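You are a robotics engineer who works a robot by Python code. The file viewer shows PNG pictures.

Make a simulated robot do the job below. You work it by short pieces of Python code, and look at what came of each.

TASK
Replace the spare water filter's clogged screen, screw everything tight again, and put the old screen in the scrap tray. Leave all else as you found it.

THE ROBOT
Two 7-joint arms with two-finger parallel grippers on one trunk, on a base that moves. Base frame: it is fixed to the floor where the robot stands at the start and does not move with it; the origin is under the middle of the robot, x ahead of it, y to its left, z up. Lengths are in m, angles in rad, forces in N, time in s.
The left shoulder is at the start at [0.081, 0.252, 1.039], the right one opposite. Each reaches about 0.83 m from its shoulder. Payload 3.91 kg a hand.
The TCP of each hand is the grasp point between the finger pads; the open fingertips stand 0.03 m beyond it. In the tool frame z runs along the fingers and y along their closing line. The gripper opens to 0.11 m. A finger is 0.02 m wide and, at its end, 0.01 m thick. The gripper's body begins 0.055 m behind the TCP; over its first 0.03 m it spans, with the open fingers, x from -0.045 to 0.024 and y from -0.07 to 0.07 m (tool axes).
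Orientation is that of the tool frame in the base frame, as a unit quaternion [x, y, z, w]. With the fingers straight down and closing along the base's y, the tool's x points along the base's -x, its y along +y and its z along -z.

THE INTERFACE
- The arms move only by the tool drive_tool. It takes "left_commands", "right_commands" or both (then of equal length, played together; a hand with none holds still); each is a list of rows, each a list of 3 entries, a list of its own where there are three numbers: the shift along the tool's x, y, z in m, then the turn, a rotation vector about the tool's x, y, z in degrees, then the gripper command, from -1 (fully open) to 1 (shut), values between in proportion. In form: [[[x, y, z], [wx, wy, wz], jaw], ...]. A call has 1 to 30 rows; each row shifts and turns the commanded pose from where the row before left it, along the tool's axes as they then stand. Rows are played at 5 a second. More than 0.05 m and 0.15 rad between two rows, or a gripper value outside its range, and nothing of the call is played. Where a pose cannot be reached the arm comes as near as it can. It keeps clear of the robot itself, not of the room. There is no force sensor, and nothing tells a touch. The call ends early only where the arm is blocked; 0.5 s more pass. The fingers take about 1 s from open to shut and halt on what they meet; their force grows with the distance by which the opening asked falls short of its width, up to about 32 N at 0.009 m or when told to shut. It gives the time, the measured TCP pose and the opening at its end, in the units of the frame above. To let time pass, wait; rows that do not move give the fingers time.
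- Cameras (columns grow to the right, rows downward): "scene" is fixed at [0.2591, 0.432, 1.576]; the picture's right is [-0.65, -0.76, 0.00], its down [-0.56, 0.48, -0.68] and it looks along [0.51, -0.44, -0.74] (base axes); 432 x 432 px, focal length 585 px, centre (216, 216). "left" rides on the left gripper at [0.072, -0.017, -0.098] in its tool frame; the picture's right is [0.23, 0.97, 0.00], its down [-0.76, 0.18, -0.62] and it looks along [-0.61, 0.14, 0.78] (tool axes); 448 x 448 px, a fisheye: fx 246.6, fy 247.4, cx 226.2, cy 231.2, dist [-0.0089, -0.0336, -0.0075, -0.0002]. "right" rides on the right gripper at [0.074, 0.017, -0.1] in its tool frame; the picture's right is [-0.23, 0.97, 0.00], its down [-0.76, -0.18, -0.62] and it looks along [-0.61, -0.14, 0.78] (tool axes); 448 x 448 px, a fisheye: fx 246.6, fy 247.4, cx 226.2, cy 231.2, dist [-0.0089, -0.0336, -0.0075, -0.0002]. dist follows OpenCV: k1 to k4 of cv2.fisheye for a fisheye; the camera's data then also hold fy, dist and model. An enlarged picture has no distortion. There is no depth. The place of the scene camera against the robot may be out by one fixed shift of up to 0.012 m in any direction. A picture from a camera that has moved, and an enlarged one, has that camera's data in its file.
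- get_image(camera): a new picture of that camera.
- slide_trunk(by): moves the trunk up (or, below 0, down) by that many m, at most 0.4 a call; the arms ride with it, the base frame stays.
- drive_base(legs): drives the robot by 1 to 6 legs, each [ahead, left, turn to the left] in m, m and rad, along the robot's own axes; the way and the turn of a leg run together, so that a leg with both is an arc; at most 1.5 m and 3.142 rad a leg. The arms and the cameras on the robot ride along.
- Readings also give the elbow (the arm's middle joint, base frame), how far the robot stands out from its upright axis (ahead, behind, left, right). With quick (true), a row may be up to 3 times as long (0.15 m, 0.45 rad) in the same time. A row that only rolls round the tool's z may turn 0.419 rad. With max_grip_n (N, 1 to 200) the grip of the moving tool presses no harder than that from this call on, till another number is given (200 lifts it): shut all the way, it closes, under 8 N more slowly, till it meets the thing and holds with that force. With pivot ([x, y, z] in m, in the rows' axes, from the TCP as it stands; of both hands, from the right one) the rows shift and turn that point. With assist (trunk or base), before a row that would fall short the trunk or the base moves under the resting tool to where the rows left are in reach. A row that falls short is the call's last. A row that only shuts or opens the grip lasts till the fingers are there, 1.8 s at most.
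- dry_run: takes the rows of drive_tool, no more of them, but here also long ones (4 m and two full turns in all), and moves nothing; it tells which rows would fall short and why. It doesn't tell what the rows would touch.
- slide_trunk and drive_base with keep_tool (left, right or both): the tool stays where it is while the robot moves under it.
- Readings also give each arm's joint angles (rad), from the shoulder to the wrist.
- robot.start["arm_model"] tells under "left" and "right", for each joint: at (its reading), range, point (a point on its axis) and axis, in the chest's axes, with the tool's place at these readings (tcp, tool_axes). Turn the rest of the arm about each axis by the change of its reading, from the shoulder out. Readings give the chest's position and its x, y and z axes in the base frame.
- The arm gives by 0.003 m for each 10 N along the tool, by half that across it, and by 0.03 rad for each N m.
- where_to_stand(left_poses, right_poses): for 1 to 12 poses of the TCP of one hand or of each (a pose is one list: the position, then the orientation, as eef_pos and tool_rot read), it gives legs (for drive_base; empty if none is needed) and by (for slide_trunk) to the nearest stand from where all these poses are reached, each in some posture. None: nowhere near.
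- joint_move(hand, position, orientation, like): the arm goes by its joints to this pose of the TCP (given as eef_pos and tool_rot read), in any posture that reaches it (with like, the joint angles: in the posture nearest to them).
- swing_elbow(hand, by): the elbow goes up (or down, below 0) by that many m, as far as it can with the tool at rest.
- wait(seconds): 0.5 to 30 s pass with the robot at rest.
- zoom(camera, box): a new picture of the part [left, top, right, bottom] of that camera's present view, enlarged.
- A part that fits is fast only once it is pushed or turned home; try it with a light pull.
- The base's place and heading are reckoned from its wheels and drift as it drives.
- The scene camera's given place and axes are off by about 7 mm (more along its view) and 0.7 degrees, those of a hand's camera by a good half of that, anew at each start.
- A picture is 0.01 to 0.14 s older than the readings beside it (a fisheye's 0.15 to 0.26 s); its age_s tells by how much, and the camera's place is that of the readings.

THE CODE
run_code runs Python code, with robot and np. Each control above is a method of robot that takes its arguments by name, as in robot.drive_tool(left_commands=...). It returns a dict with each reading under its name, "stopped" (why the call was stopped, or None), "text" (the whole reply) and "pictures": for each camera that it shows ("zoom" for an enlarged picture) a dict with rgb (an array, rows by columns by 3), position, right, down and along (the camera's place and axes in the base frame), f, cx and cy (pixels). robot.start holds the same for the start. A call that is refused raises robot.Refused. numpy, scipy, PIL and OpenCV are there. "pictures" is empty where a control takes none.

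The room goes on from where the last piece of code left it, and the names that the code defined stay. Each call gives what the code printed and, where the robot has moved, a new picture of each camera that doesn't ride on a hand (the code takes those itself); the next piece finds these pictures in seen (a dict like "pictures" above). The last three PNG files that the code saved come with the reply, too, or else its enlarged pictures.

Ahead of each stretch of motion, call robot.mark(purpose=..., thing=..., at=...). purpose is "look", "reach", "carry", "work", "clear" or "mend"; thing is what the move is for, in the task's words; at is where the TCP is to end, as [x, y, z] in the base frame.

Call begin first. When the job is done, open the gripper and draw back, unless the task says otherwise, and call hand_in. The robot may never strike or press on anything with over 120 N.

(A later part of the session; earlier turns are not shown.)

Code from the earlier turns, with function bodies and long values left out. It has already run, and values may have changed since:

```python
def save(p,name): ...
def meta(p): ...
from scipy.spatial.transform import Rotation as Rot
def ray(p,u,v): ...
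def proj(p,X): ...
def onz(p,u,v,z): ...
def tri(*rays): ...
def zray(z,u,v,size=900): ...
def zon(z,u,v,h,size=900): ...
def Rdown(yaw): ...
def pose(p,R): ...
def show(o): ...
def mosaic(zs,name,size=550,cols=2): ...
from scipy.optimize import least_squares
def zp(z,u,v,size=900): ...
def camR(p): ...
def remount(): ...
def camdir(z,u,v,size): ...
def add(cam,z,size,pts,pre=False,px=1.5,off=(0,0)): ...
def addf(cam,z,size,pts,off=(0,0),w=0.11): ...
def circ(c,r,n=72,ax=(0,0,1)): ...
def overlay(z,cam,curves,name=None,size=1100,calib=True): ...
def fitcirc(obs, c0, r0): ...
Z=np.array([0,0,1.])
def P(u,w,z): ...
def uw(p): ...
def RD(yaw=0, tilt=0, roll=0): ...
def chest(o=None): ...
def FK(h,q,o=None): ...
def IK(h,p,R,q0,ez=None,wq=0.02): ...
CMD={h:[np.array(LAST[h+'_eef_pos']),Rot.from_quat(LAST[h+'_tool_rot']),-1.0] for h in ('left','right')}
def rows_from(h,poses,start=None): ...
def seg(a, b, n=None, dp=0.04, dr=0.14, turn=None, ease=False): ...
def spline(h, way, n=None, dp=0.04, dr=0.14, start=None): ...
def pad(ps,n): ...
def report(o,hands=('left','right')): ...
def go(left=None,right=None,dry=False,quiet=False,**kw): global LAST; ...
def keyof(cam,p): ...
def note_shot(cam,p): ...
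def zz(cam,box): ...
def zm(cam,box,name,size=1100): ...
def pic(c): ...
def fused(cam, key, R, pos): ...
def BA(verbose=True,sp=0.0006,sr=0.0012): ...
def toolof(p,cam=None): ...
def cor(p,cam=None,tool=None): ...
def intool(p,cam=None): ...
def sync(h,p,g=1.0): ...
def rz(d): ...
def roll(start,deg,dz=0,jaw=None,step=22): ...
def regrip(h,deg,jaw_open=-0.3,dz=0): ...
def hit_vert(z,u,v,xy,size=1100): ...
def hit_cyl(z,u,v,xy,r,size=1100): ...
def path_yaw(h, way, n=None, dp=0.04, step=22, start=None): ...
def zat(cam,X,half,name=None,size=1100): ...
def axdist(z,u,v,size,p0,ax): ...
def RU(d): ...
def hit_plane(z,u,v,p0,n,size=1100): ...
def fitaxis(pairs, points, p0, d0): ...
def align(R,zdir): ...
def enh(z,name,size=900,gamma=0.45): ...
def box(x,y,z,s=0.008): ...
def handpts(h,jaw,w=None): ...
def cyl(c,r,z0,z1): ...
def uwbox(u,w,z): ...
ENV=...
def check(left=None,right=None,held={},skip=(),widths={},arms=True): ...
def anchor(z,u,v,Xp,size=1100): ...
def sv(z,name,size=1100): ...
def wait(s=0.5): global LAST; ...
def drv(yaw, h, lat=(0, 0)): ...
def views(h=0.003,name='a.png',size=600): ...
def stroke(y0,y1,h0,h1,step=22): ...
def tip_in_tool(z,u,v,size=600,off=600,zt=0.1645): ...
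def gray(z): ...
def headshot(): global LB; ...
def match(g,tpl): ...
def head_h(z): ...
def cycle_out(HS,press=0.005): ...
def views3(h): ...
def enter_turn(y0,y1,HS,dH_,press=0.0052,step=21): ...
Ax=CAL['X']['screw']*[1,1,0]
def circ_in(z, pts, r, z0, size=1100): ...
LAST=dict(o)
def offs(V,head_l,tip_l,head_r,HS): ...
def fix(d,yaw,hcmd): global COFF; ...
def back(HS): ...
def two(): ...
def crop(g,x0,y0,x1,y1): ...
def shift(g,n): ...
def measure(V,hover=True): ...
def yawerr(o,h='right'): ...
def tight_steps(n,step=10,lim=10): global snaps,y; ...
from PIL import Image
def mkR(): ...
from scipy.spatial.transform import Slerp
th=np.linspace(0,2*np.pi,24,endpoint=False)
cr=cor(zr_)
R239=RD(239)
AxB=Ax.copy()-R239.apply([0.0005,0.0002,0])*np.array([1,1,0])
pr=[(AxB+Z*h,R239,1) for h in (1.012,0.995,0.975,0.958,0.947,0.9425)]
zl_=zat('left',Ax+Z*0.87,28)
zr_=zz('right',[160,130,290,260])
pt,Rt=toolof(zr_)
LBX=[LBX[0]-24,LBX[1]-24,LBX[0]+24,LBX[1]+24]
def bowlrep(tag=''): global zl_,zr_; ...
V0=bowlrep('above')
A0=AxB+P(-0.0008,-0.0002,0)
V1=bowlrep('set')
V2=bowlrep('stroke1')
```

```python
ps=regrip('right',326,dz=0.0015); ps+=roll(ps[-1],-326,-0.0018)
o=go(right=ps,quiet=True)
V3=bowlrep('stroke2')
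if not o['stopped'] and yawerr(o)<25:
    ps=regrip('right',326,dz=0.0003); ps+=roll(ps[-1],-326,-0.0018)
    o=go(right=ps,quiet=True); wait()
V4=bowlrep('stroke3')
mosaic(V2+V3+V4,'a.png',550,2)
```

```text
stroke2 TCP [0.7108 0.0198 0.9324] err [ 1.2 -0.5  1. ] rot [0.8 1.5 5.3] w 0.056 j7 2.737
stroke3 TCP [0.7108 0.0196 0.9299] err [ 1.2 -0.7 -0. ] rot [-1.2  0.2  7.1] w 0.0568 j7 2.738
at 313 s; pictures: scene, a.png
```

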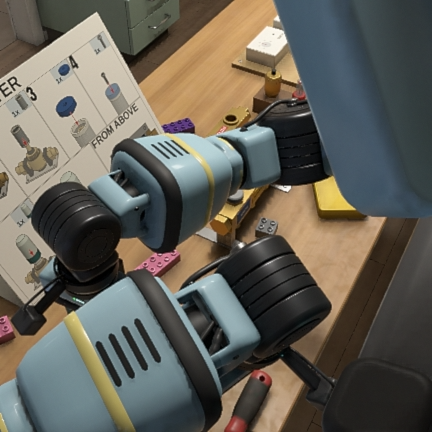

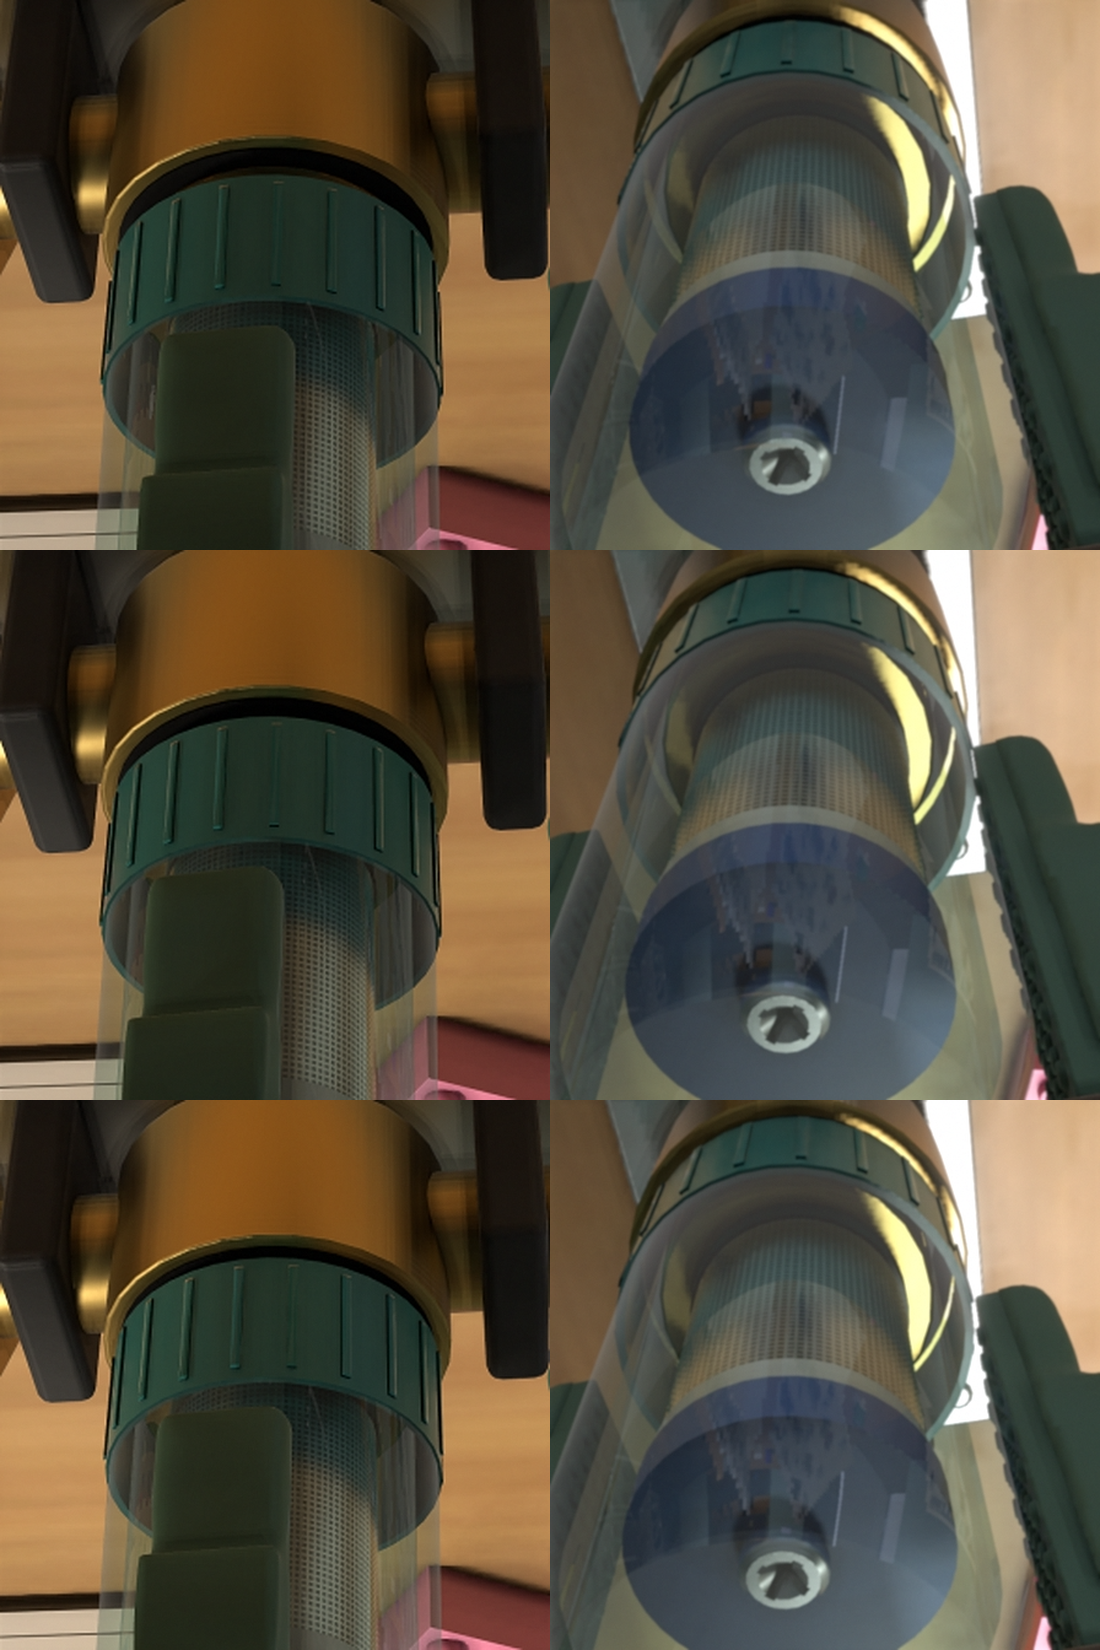

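```python
ps=regrip('right',326,dz=0.0); ps+=roll(ps[-1],-326,-0.0018)
o=go(right=ps,quiet=True); wait()
V5=bowlrep('stroke4')
mosaic(V4+V5,'a.png',700,2)
```

```text
stroke4 TCP [0.711  0.0202 0.9288] err [ 1.5 -0.1  0.7] rot [-0.2  0.9  5.7] w 0.0575 j7 2.744
at 321 s; pictures: scene, a.png
```

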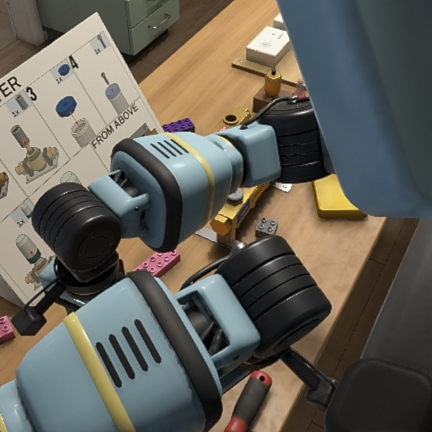

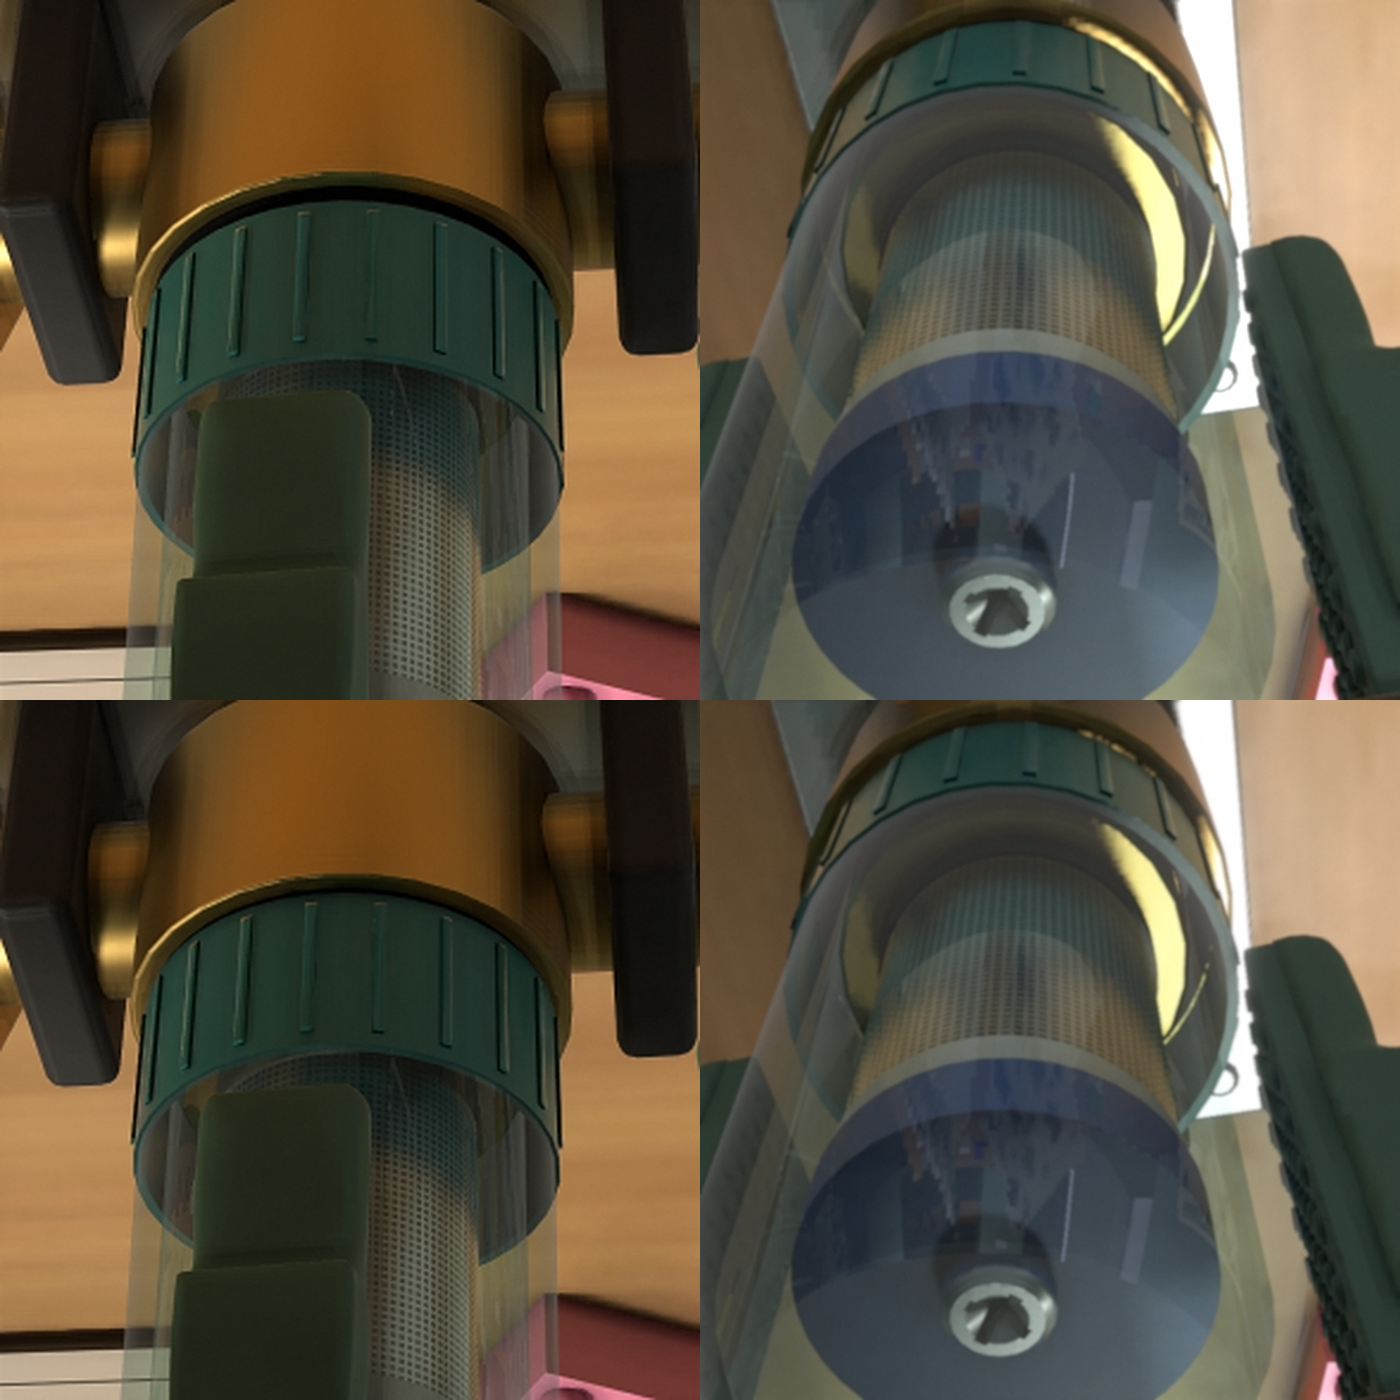

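```python
ps=regrip('right',326,dz=0.0); ps+=roll(ps[-1],-88,-0.0005)
o=go(right=ps,quiet=True); turned=88
VV=bowlrep('88')
def bowl_steps(n,step=20,lim=22):
    global turned,VV
    for i in range(n):
        o=go(right=roll(CMD['right'],-step,-0.002*step/360,step=step/2+0.01),quiet=True); turned+=step
        V=bowlrep(str(turned)); VV+=V
        pt,Rt=toolof(V[1]); ye=uw((Rt*CMD['right'][1].inv()).as_rotvec())[2]*1000
        if ye>lim or o['stopped']: break
if yawerr(o)<20: bowl_steps(4)
ims=[Image.fromarray(np.asarray(v['rgb']).astype('uint8')).resize((800,800),Image.LANCZOS).crop((0,0,800,300)) if k%2 else Image.fromarray(np.asarray(v['rgb']).astype('uint8')).resize((800,800),Image.LANCZOS).crop((0,170,800,470)) for k,v in enumerate(VV)]
def strips(VV,name='a.png'):
    ims=[np.array(Image.fromarray(np.asarray(v['rgb']).astype('uint8')).resize((800,800),Image.LANCZOS).crop((0,0,800,280) if k%2 else (0,180,800,460))) for k,v in enumerate(VV)]
    Image.fromarray(np.vstack([np.hstack(ims[k:k+2]) for k in range(0,len(ims),2)])).save(name)
strips(VV)
```

```text
88 TCP [0.7102 0.0214 0.9277] err [0.7 1.1 0.1] rot [ 1.9 -2.7  3.3] w 0.058 j7 -1.312
108 TCP [0.7097 0.0216 0.9281] err [0.2 1.2 0.6] rot [ 2.5 -5.2  9.3] w 0.058 j7 -0.972
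128 TCP [0.7102 0.0222 0.9283] err [0.6 1.8 1. ] rot [ 0.9 -4.3 17.9] w 0.058 j7 -0.632
148 TCP [0.7109 0.0201 0.9282] err [ 1.3 -0.2  0.9] rot [-0.1 -3.9 18.9] w 0.0572 j7 -0.293
168 TCP [0.7107 0.0211 0.929 ] err [1.2 0.8 1.9] rot [ 4.3 -1.3 25. ] w 0.0578 j7 0.044
at 330 s; pictures: scene, a.png
```

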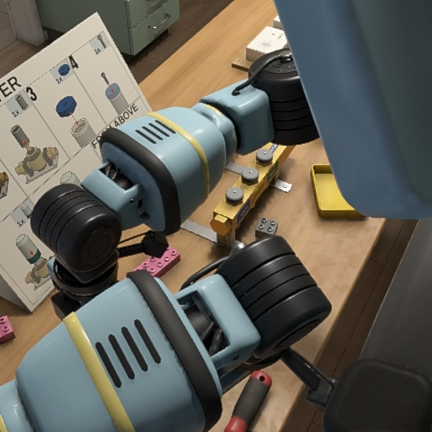

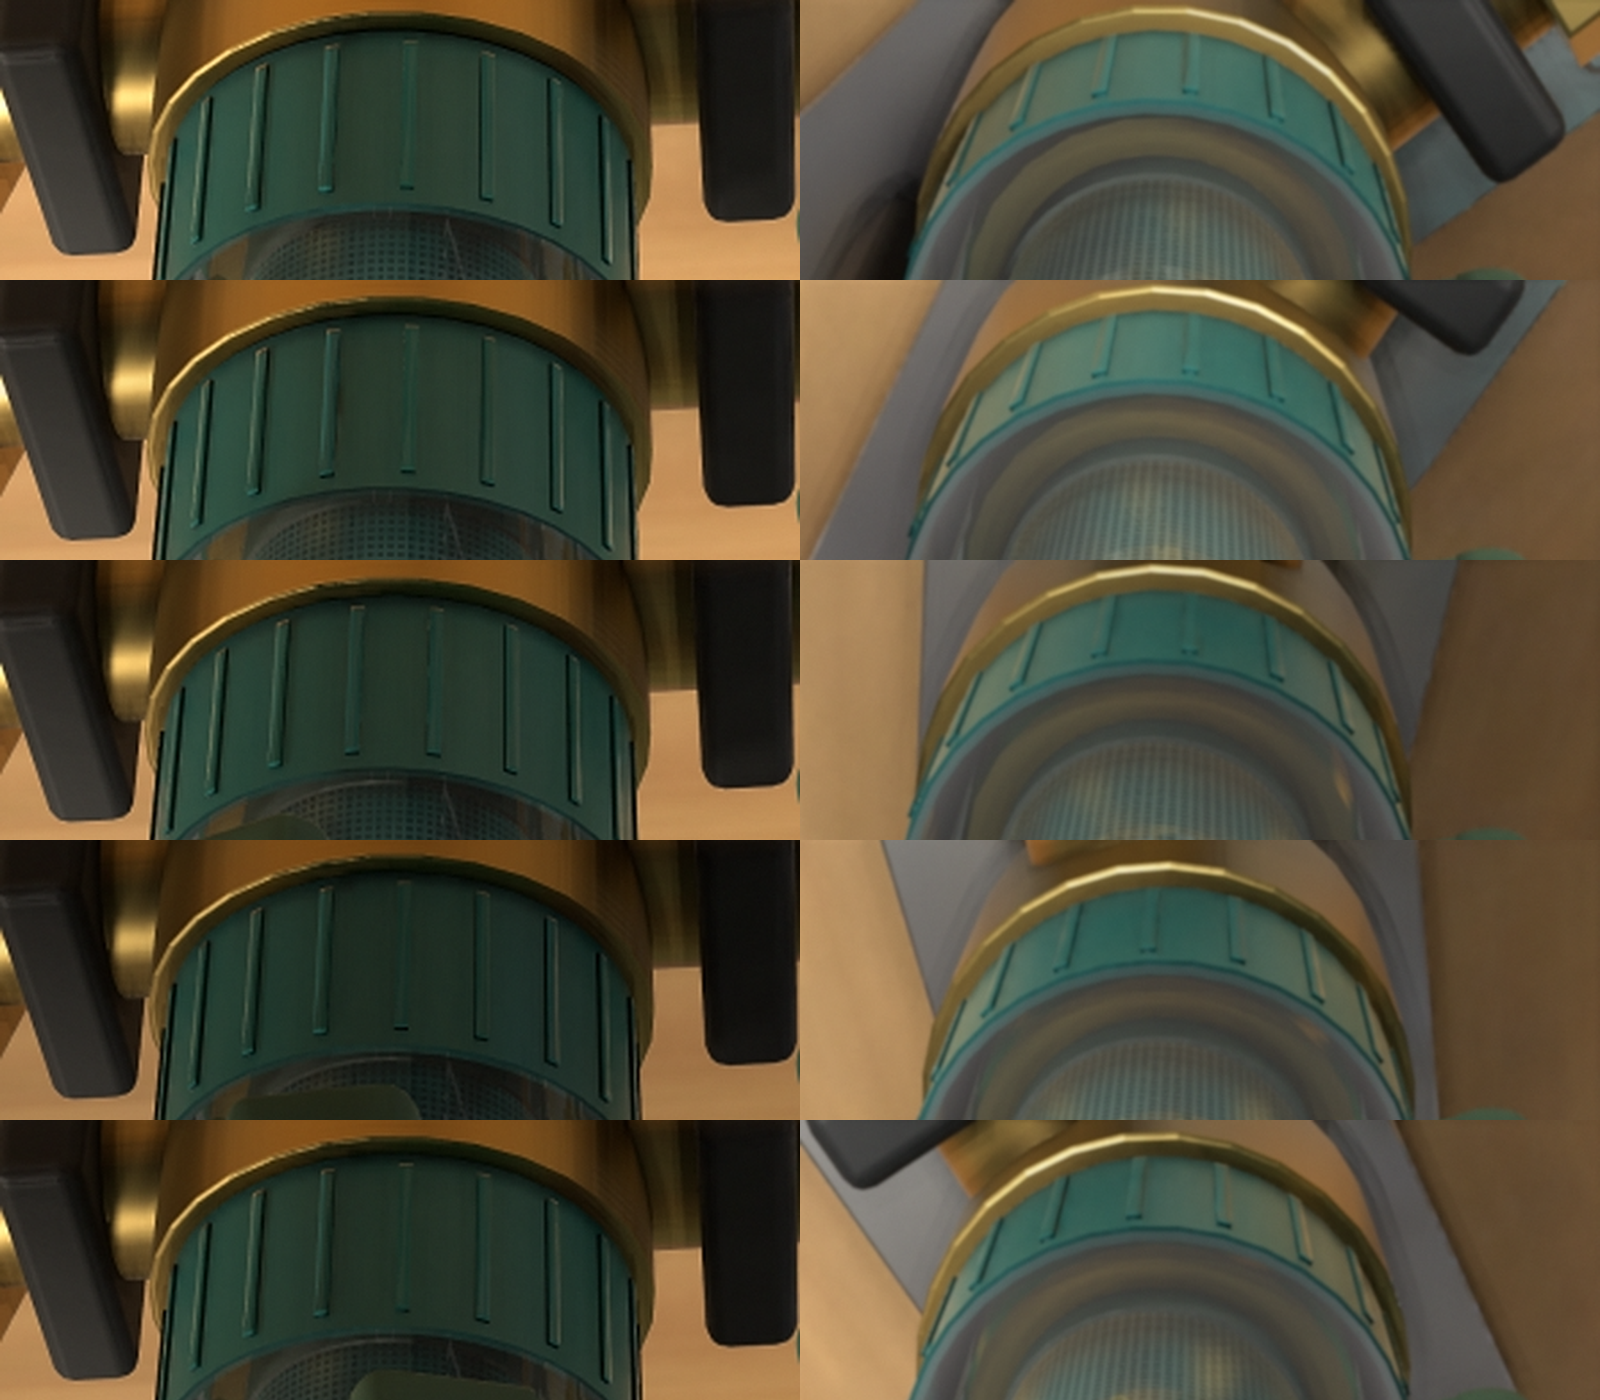

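```python
wait(); VV=bowlrep('168 settled')
o=go(right=roll(CMD['right'],-9,0,step=4.6),quiet=True); turned+=9; wait(); VV+=bowlrep(str(turned))
strips(VV)
```

```text
168 settled TCP [0.7107 0.0211 0.929 ] err [1.1 0.8 1.9] rot [ 4.3 -1.3 24.8] w 0.0577 j7 0.044
177 TCP [0.7112 0.0205 0.9282] err [1.6 0.2 1.1] rot [ 5.1 -3.5 18.3] w 0.0572 j7 0.206
at 331 s; pictures: scene, a.png
```

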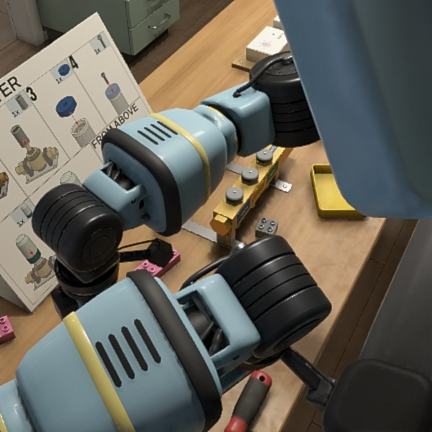

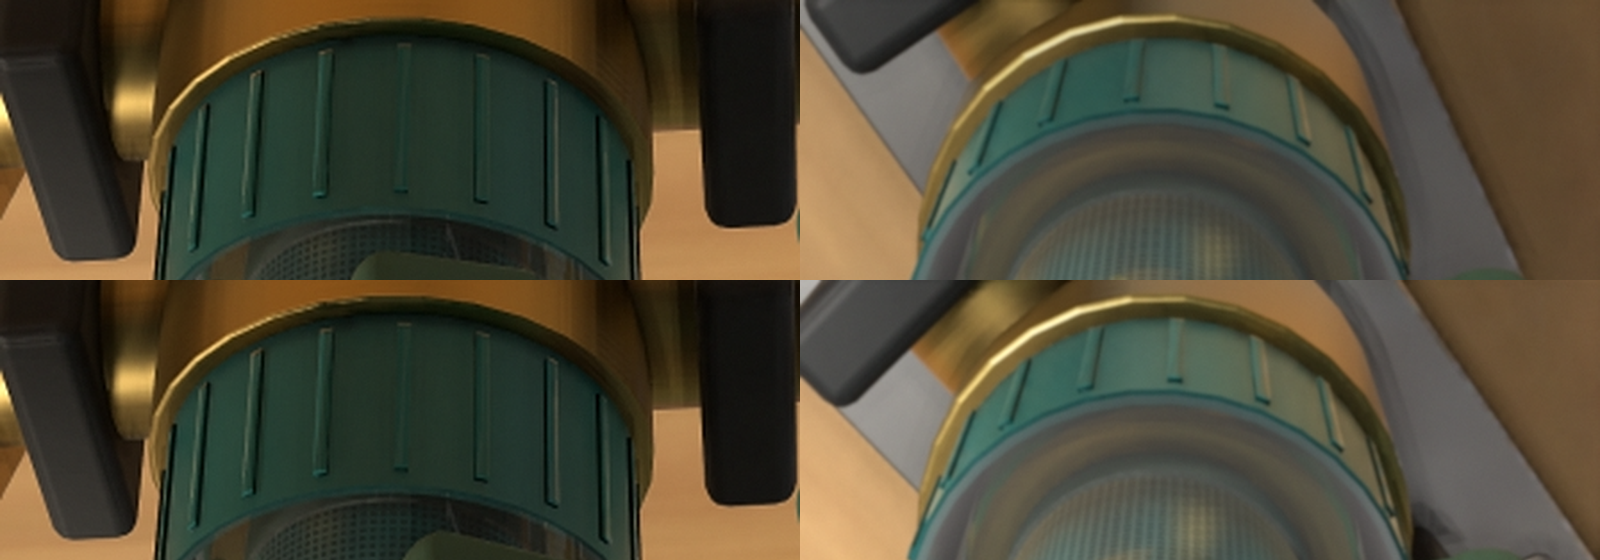

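```python
p,R,j=CMD['right']
o=go(right=[(p+Z*0.002,R*rz(-0.7),1),(p+Z*0.0045,R*rz(-1.0),1)],quiet=True); wait(); VV=VV[-2:]+bowlrep('pull')
strips(VV)
zt_=zm('scene',[295,148,385,238],'b.png',1000)
```

```text
pull TCP [0.7112 0.0207 0.9287] err [ 1.6  0.4 -3. ] rot [ 1.4 -0.9  1.3] w 0.0572 j7 0.208
at 332 s; pictures: scene, a.png, b.png
```

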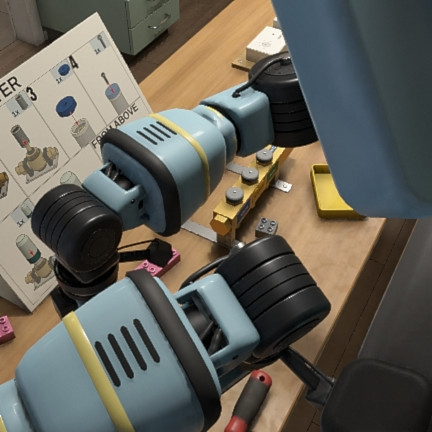

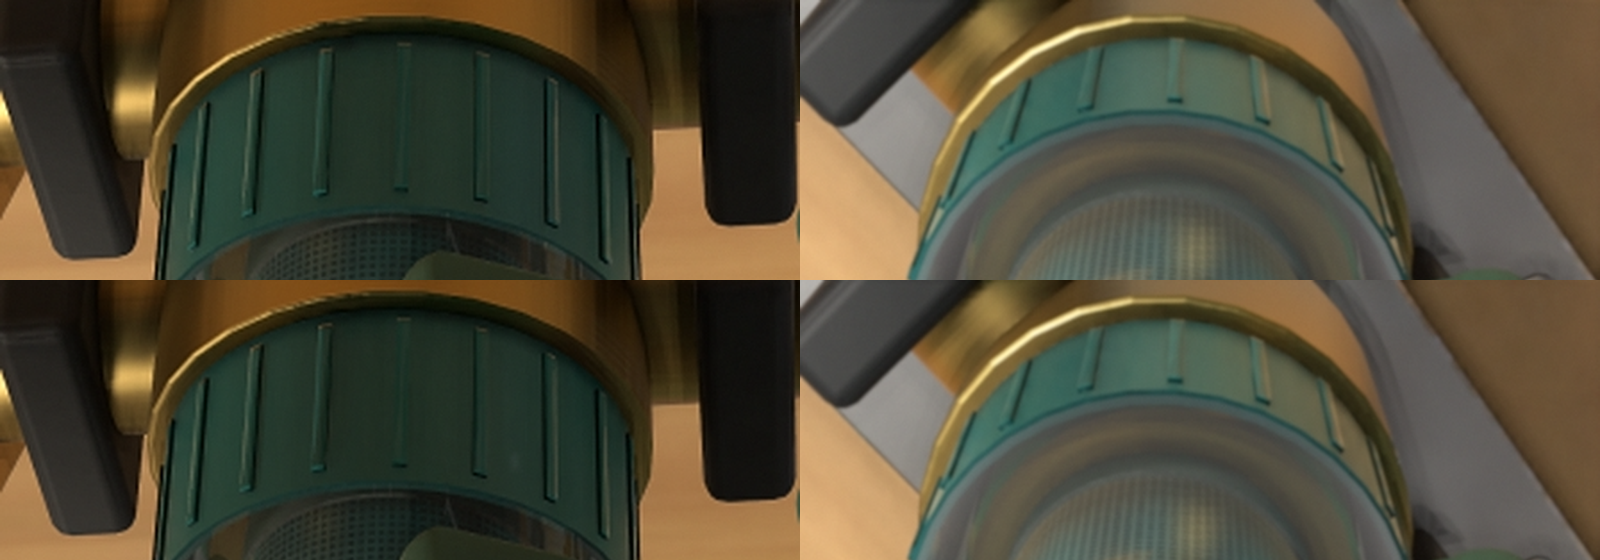

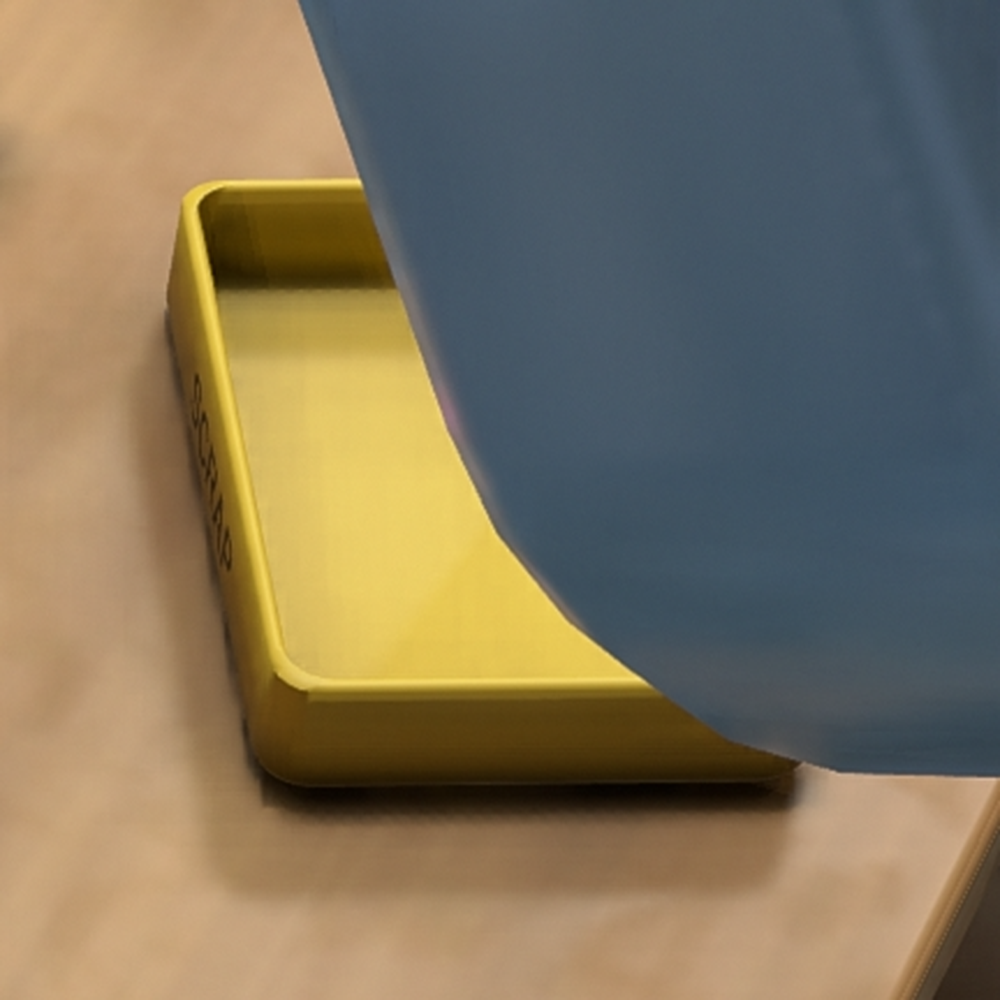

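```python
ct=cor(zt_)
for zz_ in (0.820,0.823,0.826):
    print(zz_,[np.round(uw(zon(ct,u,v,zz_,1000)),4) for u,v in ((180,181),(272,693))])
print('base',[np.round(uw(zon(ct,u,v,0.801,1000)),4) for u,v in ((165,305),(255,783),(810,780))])
s0p=dict(robot.start['pictures']['scene']); s0p['cam']='scene'; c0=cor(s0p,'scene')
cs=[uw(onz(c0,u/2-0.25,v/2-0.25,0.823)) for u,v in ((621,328),(717,328),(742,425),(635,424))]; print(np.round(cs,4),np.mean(cs,0))
OLDP=P(0.6157,-0.0645,0.856)
p0,R0_,_=CMD['right']
s0=[(p0-Z*0.002,R0_,-0.4),(p0+Z*0.03,R0_,-0.4)]
RO=RD(62)
pr=s0+spline('right',[(P(0.708,0.012,1.0),RO,-0.4),(P(0.675,-0.05,1.0),RO,-0.3),(P(0.628,-0.066,0.96),RO,-0.2),(OLDP+Z*0.06,RO,-0.2)],start=s0[-1],dp=0.035)
ENV['fbowl']=np.array([Ax+np.array([0.0295*np.cos(t),0.0295*np.sin(t),z]) for t in th for z in np.linspace(0.857,0.963,16)]+[Ax+np.array([0.015*np.cos(t),0.015*np.sin(t),0.963]) for t in th])
check(None,pr+[(OLDP,RO,-0.2)],skip=('bowl',))
for i,x in enumerate(pr): print(i,np.round(uw(x[0]),3),end='; ')
go(right=pr,dry=True);
```

```text
0.82 [array([ 0.6386, -0.5155,  0.82  ]), array([ 0.5781, -0.4108,  0.82  ])]
0.823 [array([ 0.6376, -0.5122,  0.823 ]), array([ 0.5773, -0.408 ,  0.823 ])]
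0.826 [array([ 0.6366, -0.5089,  0.826 ]), array([ 0.5766, -0.4051,  0.826 ])]
base [array([ 0.6345, -0.5054,  0.801 ]), array([ 0.5774, -0.409 ,  0.801 ]), array([ 0.5001, -0.4541,  0.801 ])]
[[ 0.6399 -0.5128  0.823 ]
 [ 0.5607 -0.5584  0.823 ]
 [ 0.4976 -0.4487  0.823 ]
 [ 0.5796 -0.403   0.823 ]] [ 0.5694 -0.4807  0.823 ]
{('right', 'filter'): (0.017, 1), ('right', 'old'): (0.014, 9), ('right', 'fbowl'): (0.008, 0), ('right', 'table'): (0.026, 9), 'hands': (0.033, 8)}
0 [0.71 0.02 0.93]; 1 [0.71  0.02  0.962]; 2 [0.709 0.015 0.998]; 3 [ 0.702 -0.005  1.   ]; 4 [ 0.684 -0.039  1.   ]; 5 [ 0.664 -0.056  0.996]; 6 [ 0.638 -0.065  0.974]; 7 [ 0.623 -0.066  0.948]; 8 [ 0.616 -0.064  0.916]; 9 rows: every row is in reach
at 332 s; pictures: scene
```

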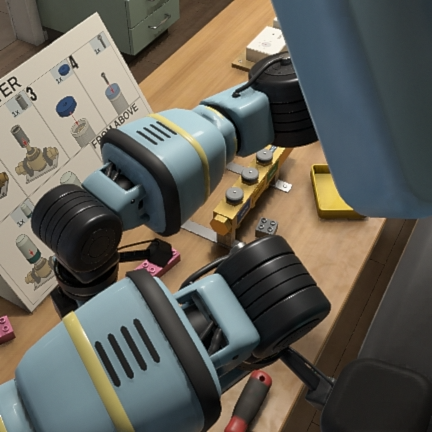

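```python
robot.mark(purpose="reach", thing="old screen", at=list(map(float,OLDP)))
o=go(right=pr); wait()
zr_=zz('right',[165,120,285,240]); zl_=zat('left',P(0.66,-0.02,0.86),60)
mosaic([zr_,zl_],'a.png',900,2)
```

```text
t 334.6 stopped None trunk [-0.479, 0.035]
right uwz [ 0.6171 -0.065   0.9154] err mm [ 1.4 -0.5 -0.6] rot err mrad [ 1.9  0.7 11. ] width 0.0666 q [1.491, 0.511, -1.566, 2.014, 1.223, -1.552, 0.414] elbow [ 0.5694 -0.3679  1.1234]
at 335 s; pictures: scene, a.png
```

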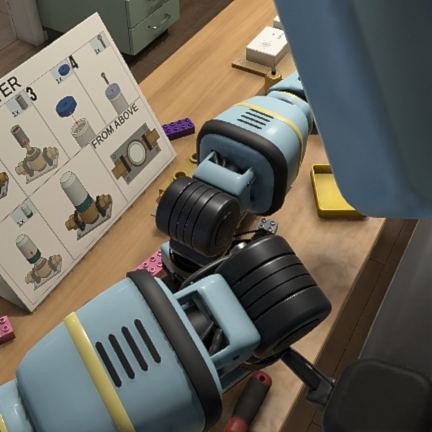

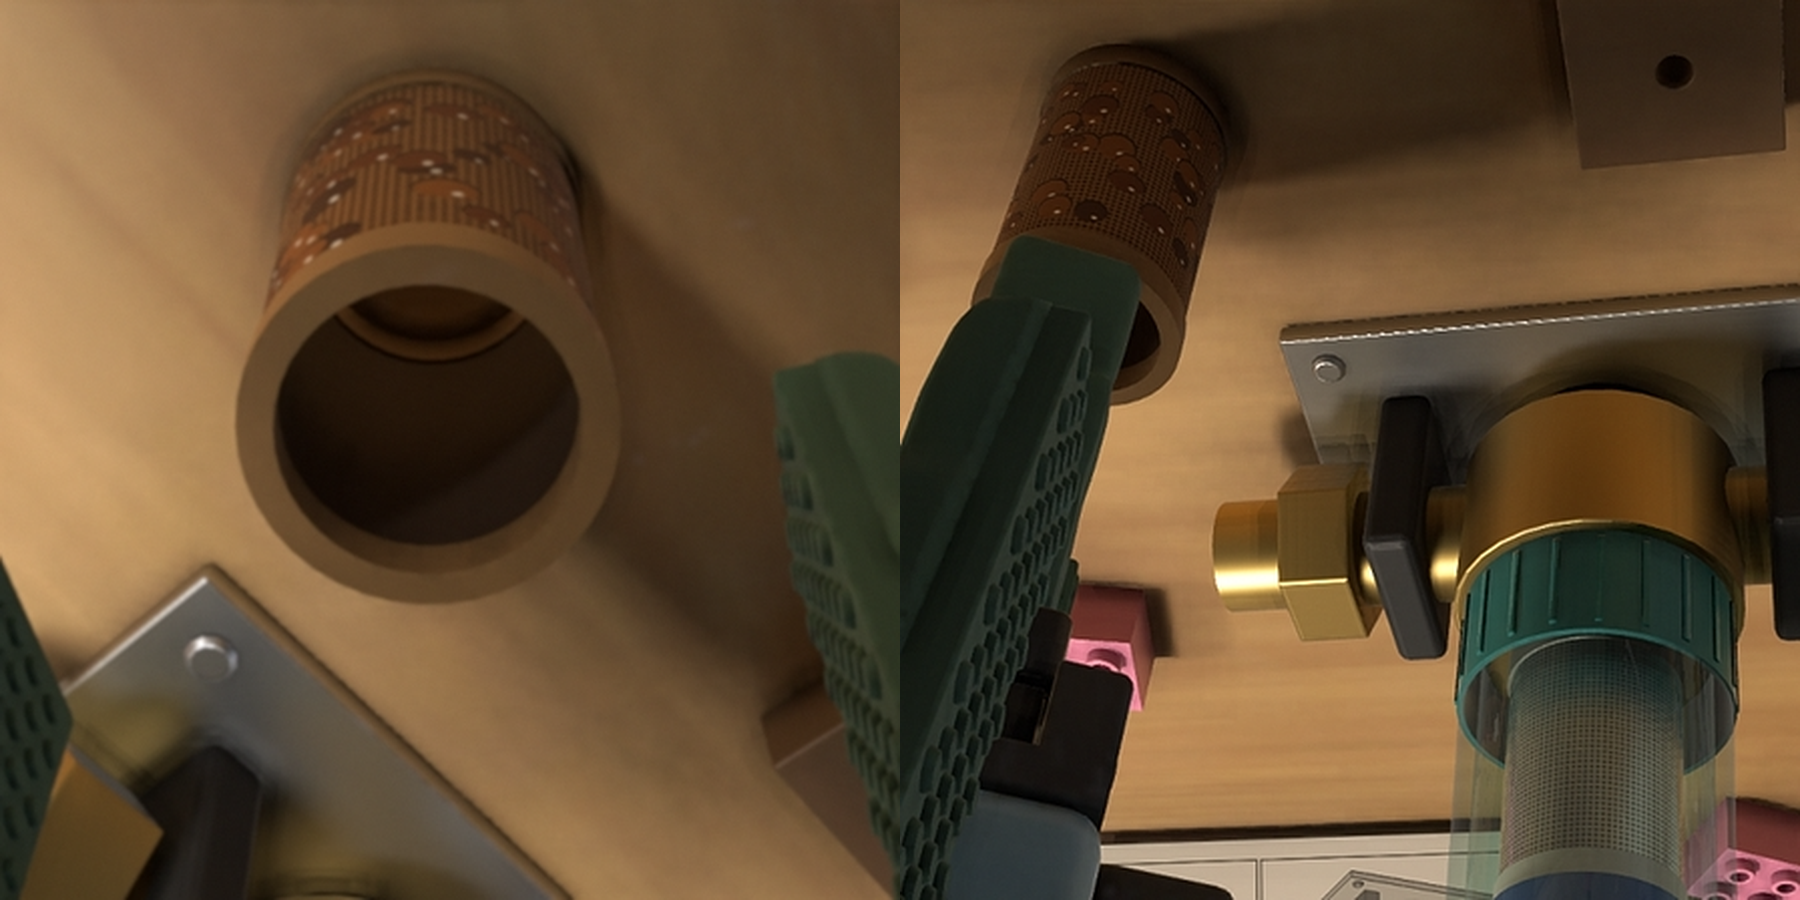

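```python
cr=cor(zr_); pts=[(236,420),(270,315),(420,244),(560,285),(620,420),(585,530),(430,604),(280,535)]
c=np.array([zon(cr,u,v,0.863,900) for u,v in pts]); f=least_squares(lambda x:np.linalg.norm(c[:,:2]-x[:2],axis=1)-x[2],[c[:,0].mean(),c[:,1].mean(),0.019]); print(uw(np.r_[f.x[:2],0.863]),f.x[2],np.abs(f.fun).max())
sync('right',zr_)
OLDP=np.r_[f.x[:2],0.856]
RO=RD(62)
g=[(OLDP+Z*h,RO,-0.15) for h in (0.035,0.012,0.0)]+[(OLDP,RO,1)]
TRAY=P(0.569,-0.480,0.86); RT=RD(30)
SO=Slerp([0,1],Rot.concatenate([RO,RT]))
car=spline('right',[(OLDP+P(-0.002,-0.005,0.035),RO,1),(P(0.59,-0.15,0.94),SO(0.2),1),(P(0.572,-0.38,0.94),SO(0.8),1),(P(0.569,-0.472,0.91),RT,1),(TRAY+Z*0.015,RT,1)],start=g[-1])
SCR=np.array([[0.019*np.cos(t),0.019*np.sin(t),z] for t in th for z in np.linspace(-0.007,0.055,8)])
check(None,g,skip=('bowl','old'),widths={'right':0.038})
check(None,car,held={'right':SCR},skip=('bowl','old'),widths={'right':0.038})
go(right=g+car+[(TRAY,RT,1)],dry=True);
q=np.array(LAST['right_joint angles'])
for p,R,j in (g+car+[(TRAY,RT,1)])[::2]:
    q,e1,e2,J=IK('right',p,R,q); print(np.round(uw(p),3),np.round(q,2),np.round(uw(J[3]),3))
```

```text
[ 0.6146 -0.0632  0.863 ] 0.019079964630539542 0.0003442049993904184
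{('right', 'filter'): (0.033, 1), ('right', 'fbowl'): (0.025, 1), ('right', 'table'): (0.026, 3), 'hands': (0.032, 0)}
{('right', 'filter'): (0.046, 0), ('right', 'yellow'): (0.033, 4), ('right', 'fbowl'): (0.04, 0), ('right', 'table'): (0.02, 12), 'hands': (0.033, 0)}
18 rows: every row is in reach
[ 0.615 -0.063  0.891] [ 1.45  0.5  -1.59  1.99  1.18 -1.52  0.42] [ 0.566 -0.367  1.108]
[ 0.615 -0.063  0.856] [ 1.4   0.49 -1.63  1.93  1.11 -1.46  0.4 ] [ 0.56  -0.364  1.092]
[ 0.612 -0.069  0.893] [ 1.46  0.52 -1.59  2.01  1.18 -1.52  0.42] [ 0.564 -0.373  1.11 ]
[ 0.593 -0.132  0.937] [ 1.51  0.74 -1.54  2.21  1.26 -1.57  0.48] [ 0.535 -0.435  1.138]
[ 0.584 -0.205  0.94 ] [ 1.49  0.99 -1.52  2.3   1.27 -1.52  0.43] [ 0.479 -0.494  1.155]
[ 0.577 -0.282  0.94 ] [ 1.48  1.24 -1.52  2.31  1.29 -1.44  0.31] [ 0.411 -0.538  1.178]
[ 0.573 -0.36   0.94 ] [ 1.47  1.45 -1.51  2.25  1.34 -1.36  0.16] [ 0.348 -0.56   1.201]
[ 0.57  -0.442  0.928] [ 1.45  1.59 -1.54  2.1   1.39 -1.26 -0.03] [ 0.305 -0.567  1.216]
[ 0.569 -0.48   0.875] [ 1.38  1.57 -1.61  1.95  1.37 -1.1  -0.1 ] [ 0.31  -0.566  1.209]
at 335 s; pictures: scene
```

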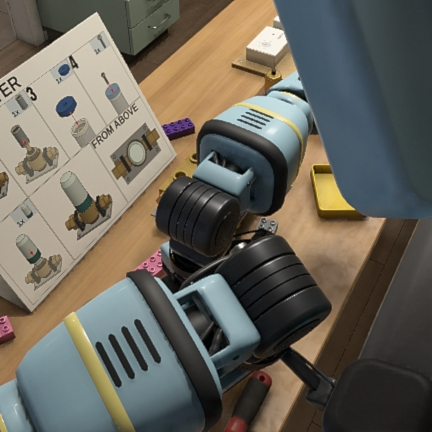

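```python
o=go(right=g,max_grip_n=16)
if 0.034<o['right_width']<0.041:
    robot.mark(purpose="carry", thing="old screen", at=list(map(float,TRAY)))
    o=go(right=car); wait()
zr_=zz('right',[120,70,330,280]); zt_=zz('scene',[295,130,395,230])
mosaic([zr_,zt_],'a.png',900,2)
```

```text
t 337.3 stopped None trunk [-0.479, 0.035]
right uwz [ 0.6143 -0.0636  0.8571] err mm [-0.3 -0.4  1.1] rot err mrad [-0.7  1.9  1. ] width 0.0373 q [1.405, 0.492, -1.641, 1.93, 1.117, -1.456, 0.393] elbow [ 0.559  -0.3641  1.0972]
t 340.4 stopped None trunk [-0.479, 0.035]
right uwz [ 0.5691 -0.4821  0.8753] err mm [ 0.1 -2.1  0.3] rot err mrad [-4.  -0.3  0.3] width 0.0374 q [1.278, 1.569, -1.517, 1.943, 1.367, -1.098, -0.101] elbow [ 0.3083 -0.5663  1.2101]
at 341 s; pictures: scene, a.png
```

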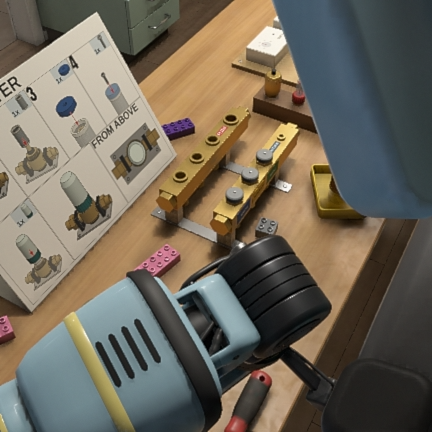

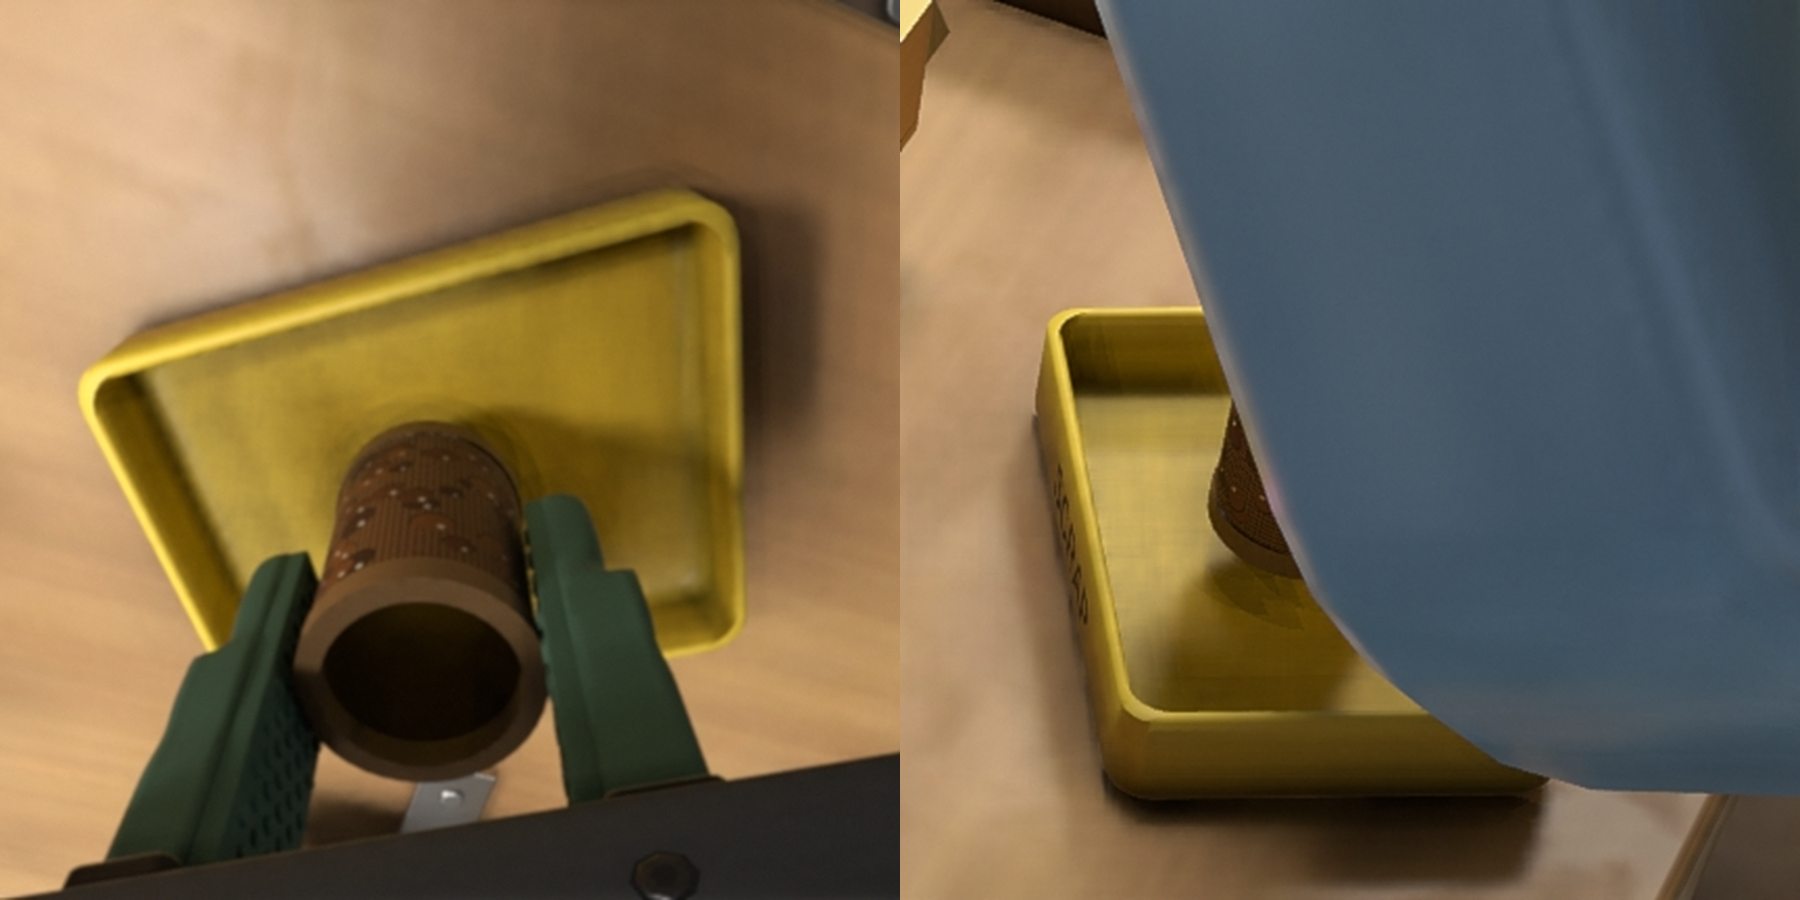

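```python
T0=P(0.569,-0.480,0)
o=go(right=[(T0+Z*h,RT,1) for h in (0.866,0.861,0.8585)])
zr2=zz('right',[120,70,330,280]); zt2=zz('scene',[305,160,365,220])
pt,Rt=toolof(zr2); print(uw(pt))
mosaic([zr2,zt2],'a.png',900,2)
```

```text
t 341.7 stopped None trunk [-0.479, 0.035]
right uwz [ 0.5697 -0.4817  0.8609] err mm [ 0.7 -1.7  2.4] rot err mrad [-3.8 -2.3  0.3] width 0.0374 q [1.255, 1.546, -1.531, 1.92, 1.349, -1.065, -0.093] elbow [ 0.3151 -0.5641  1.2072]
[ 0.5701 -0.4813  0.8614]
at 342 s; pictures: scene, a.png
```

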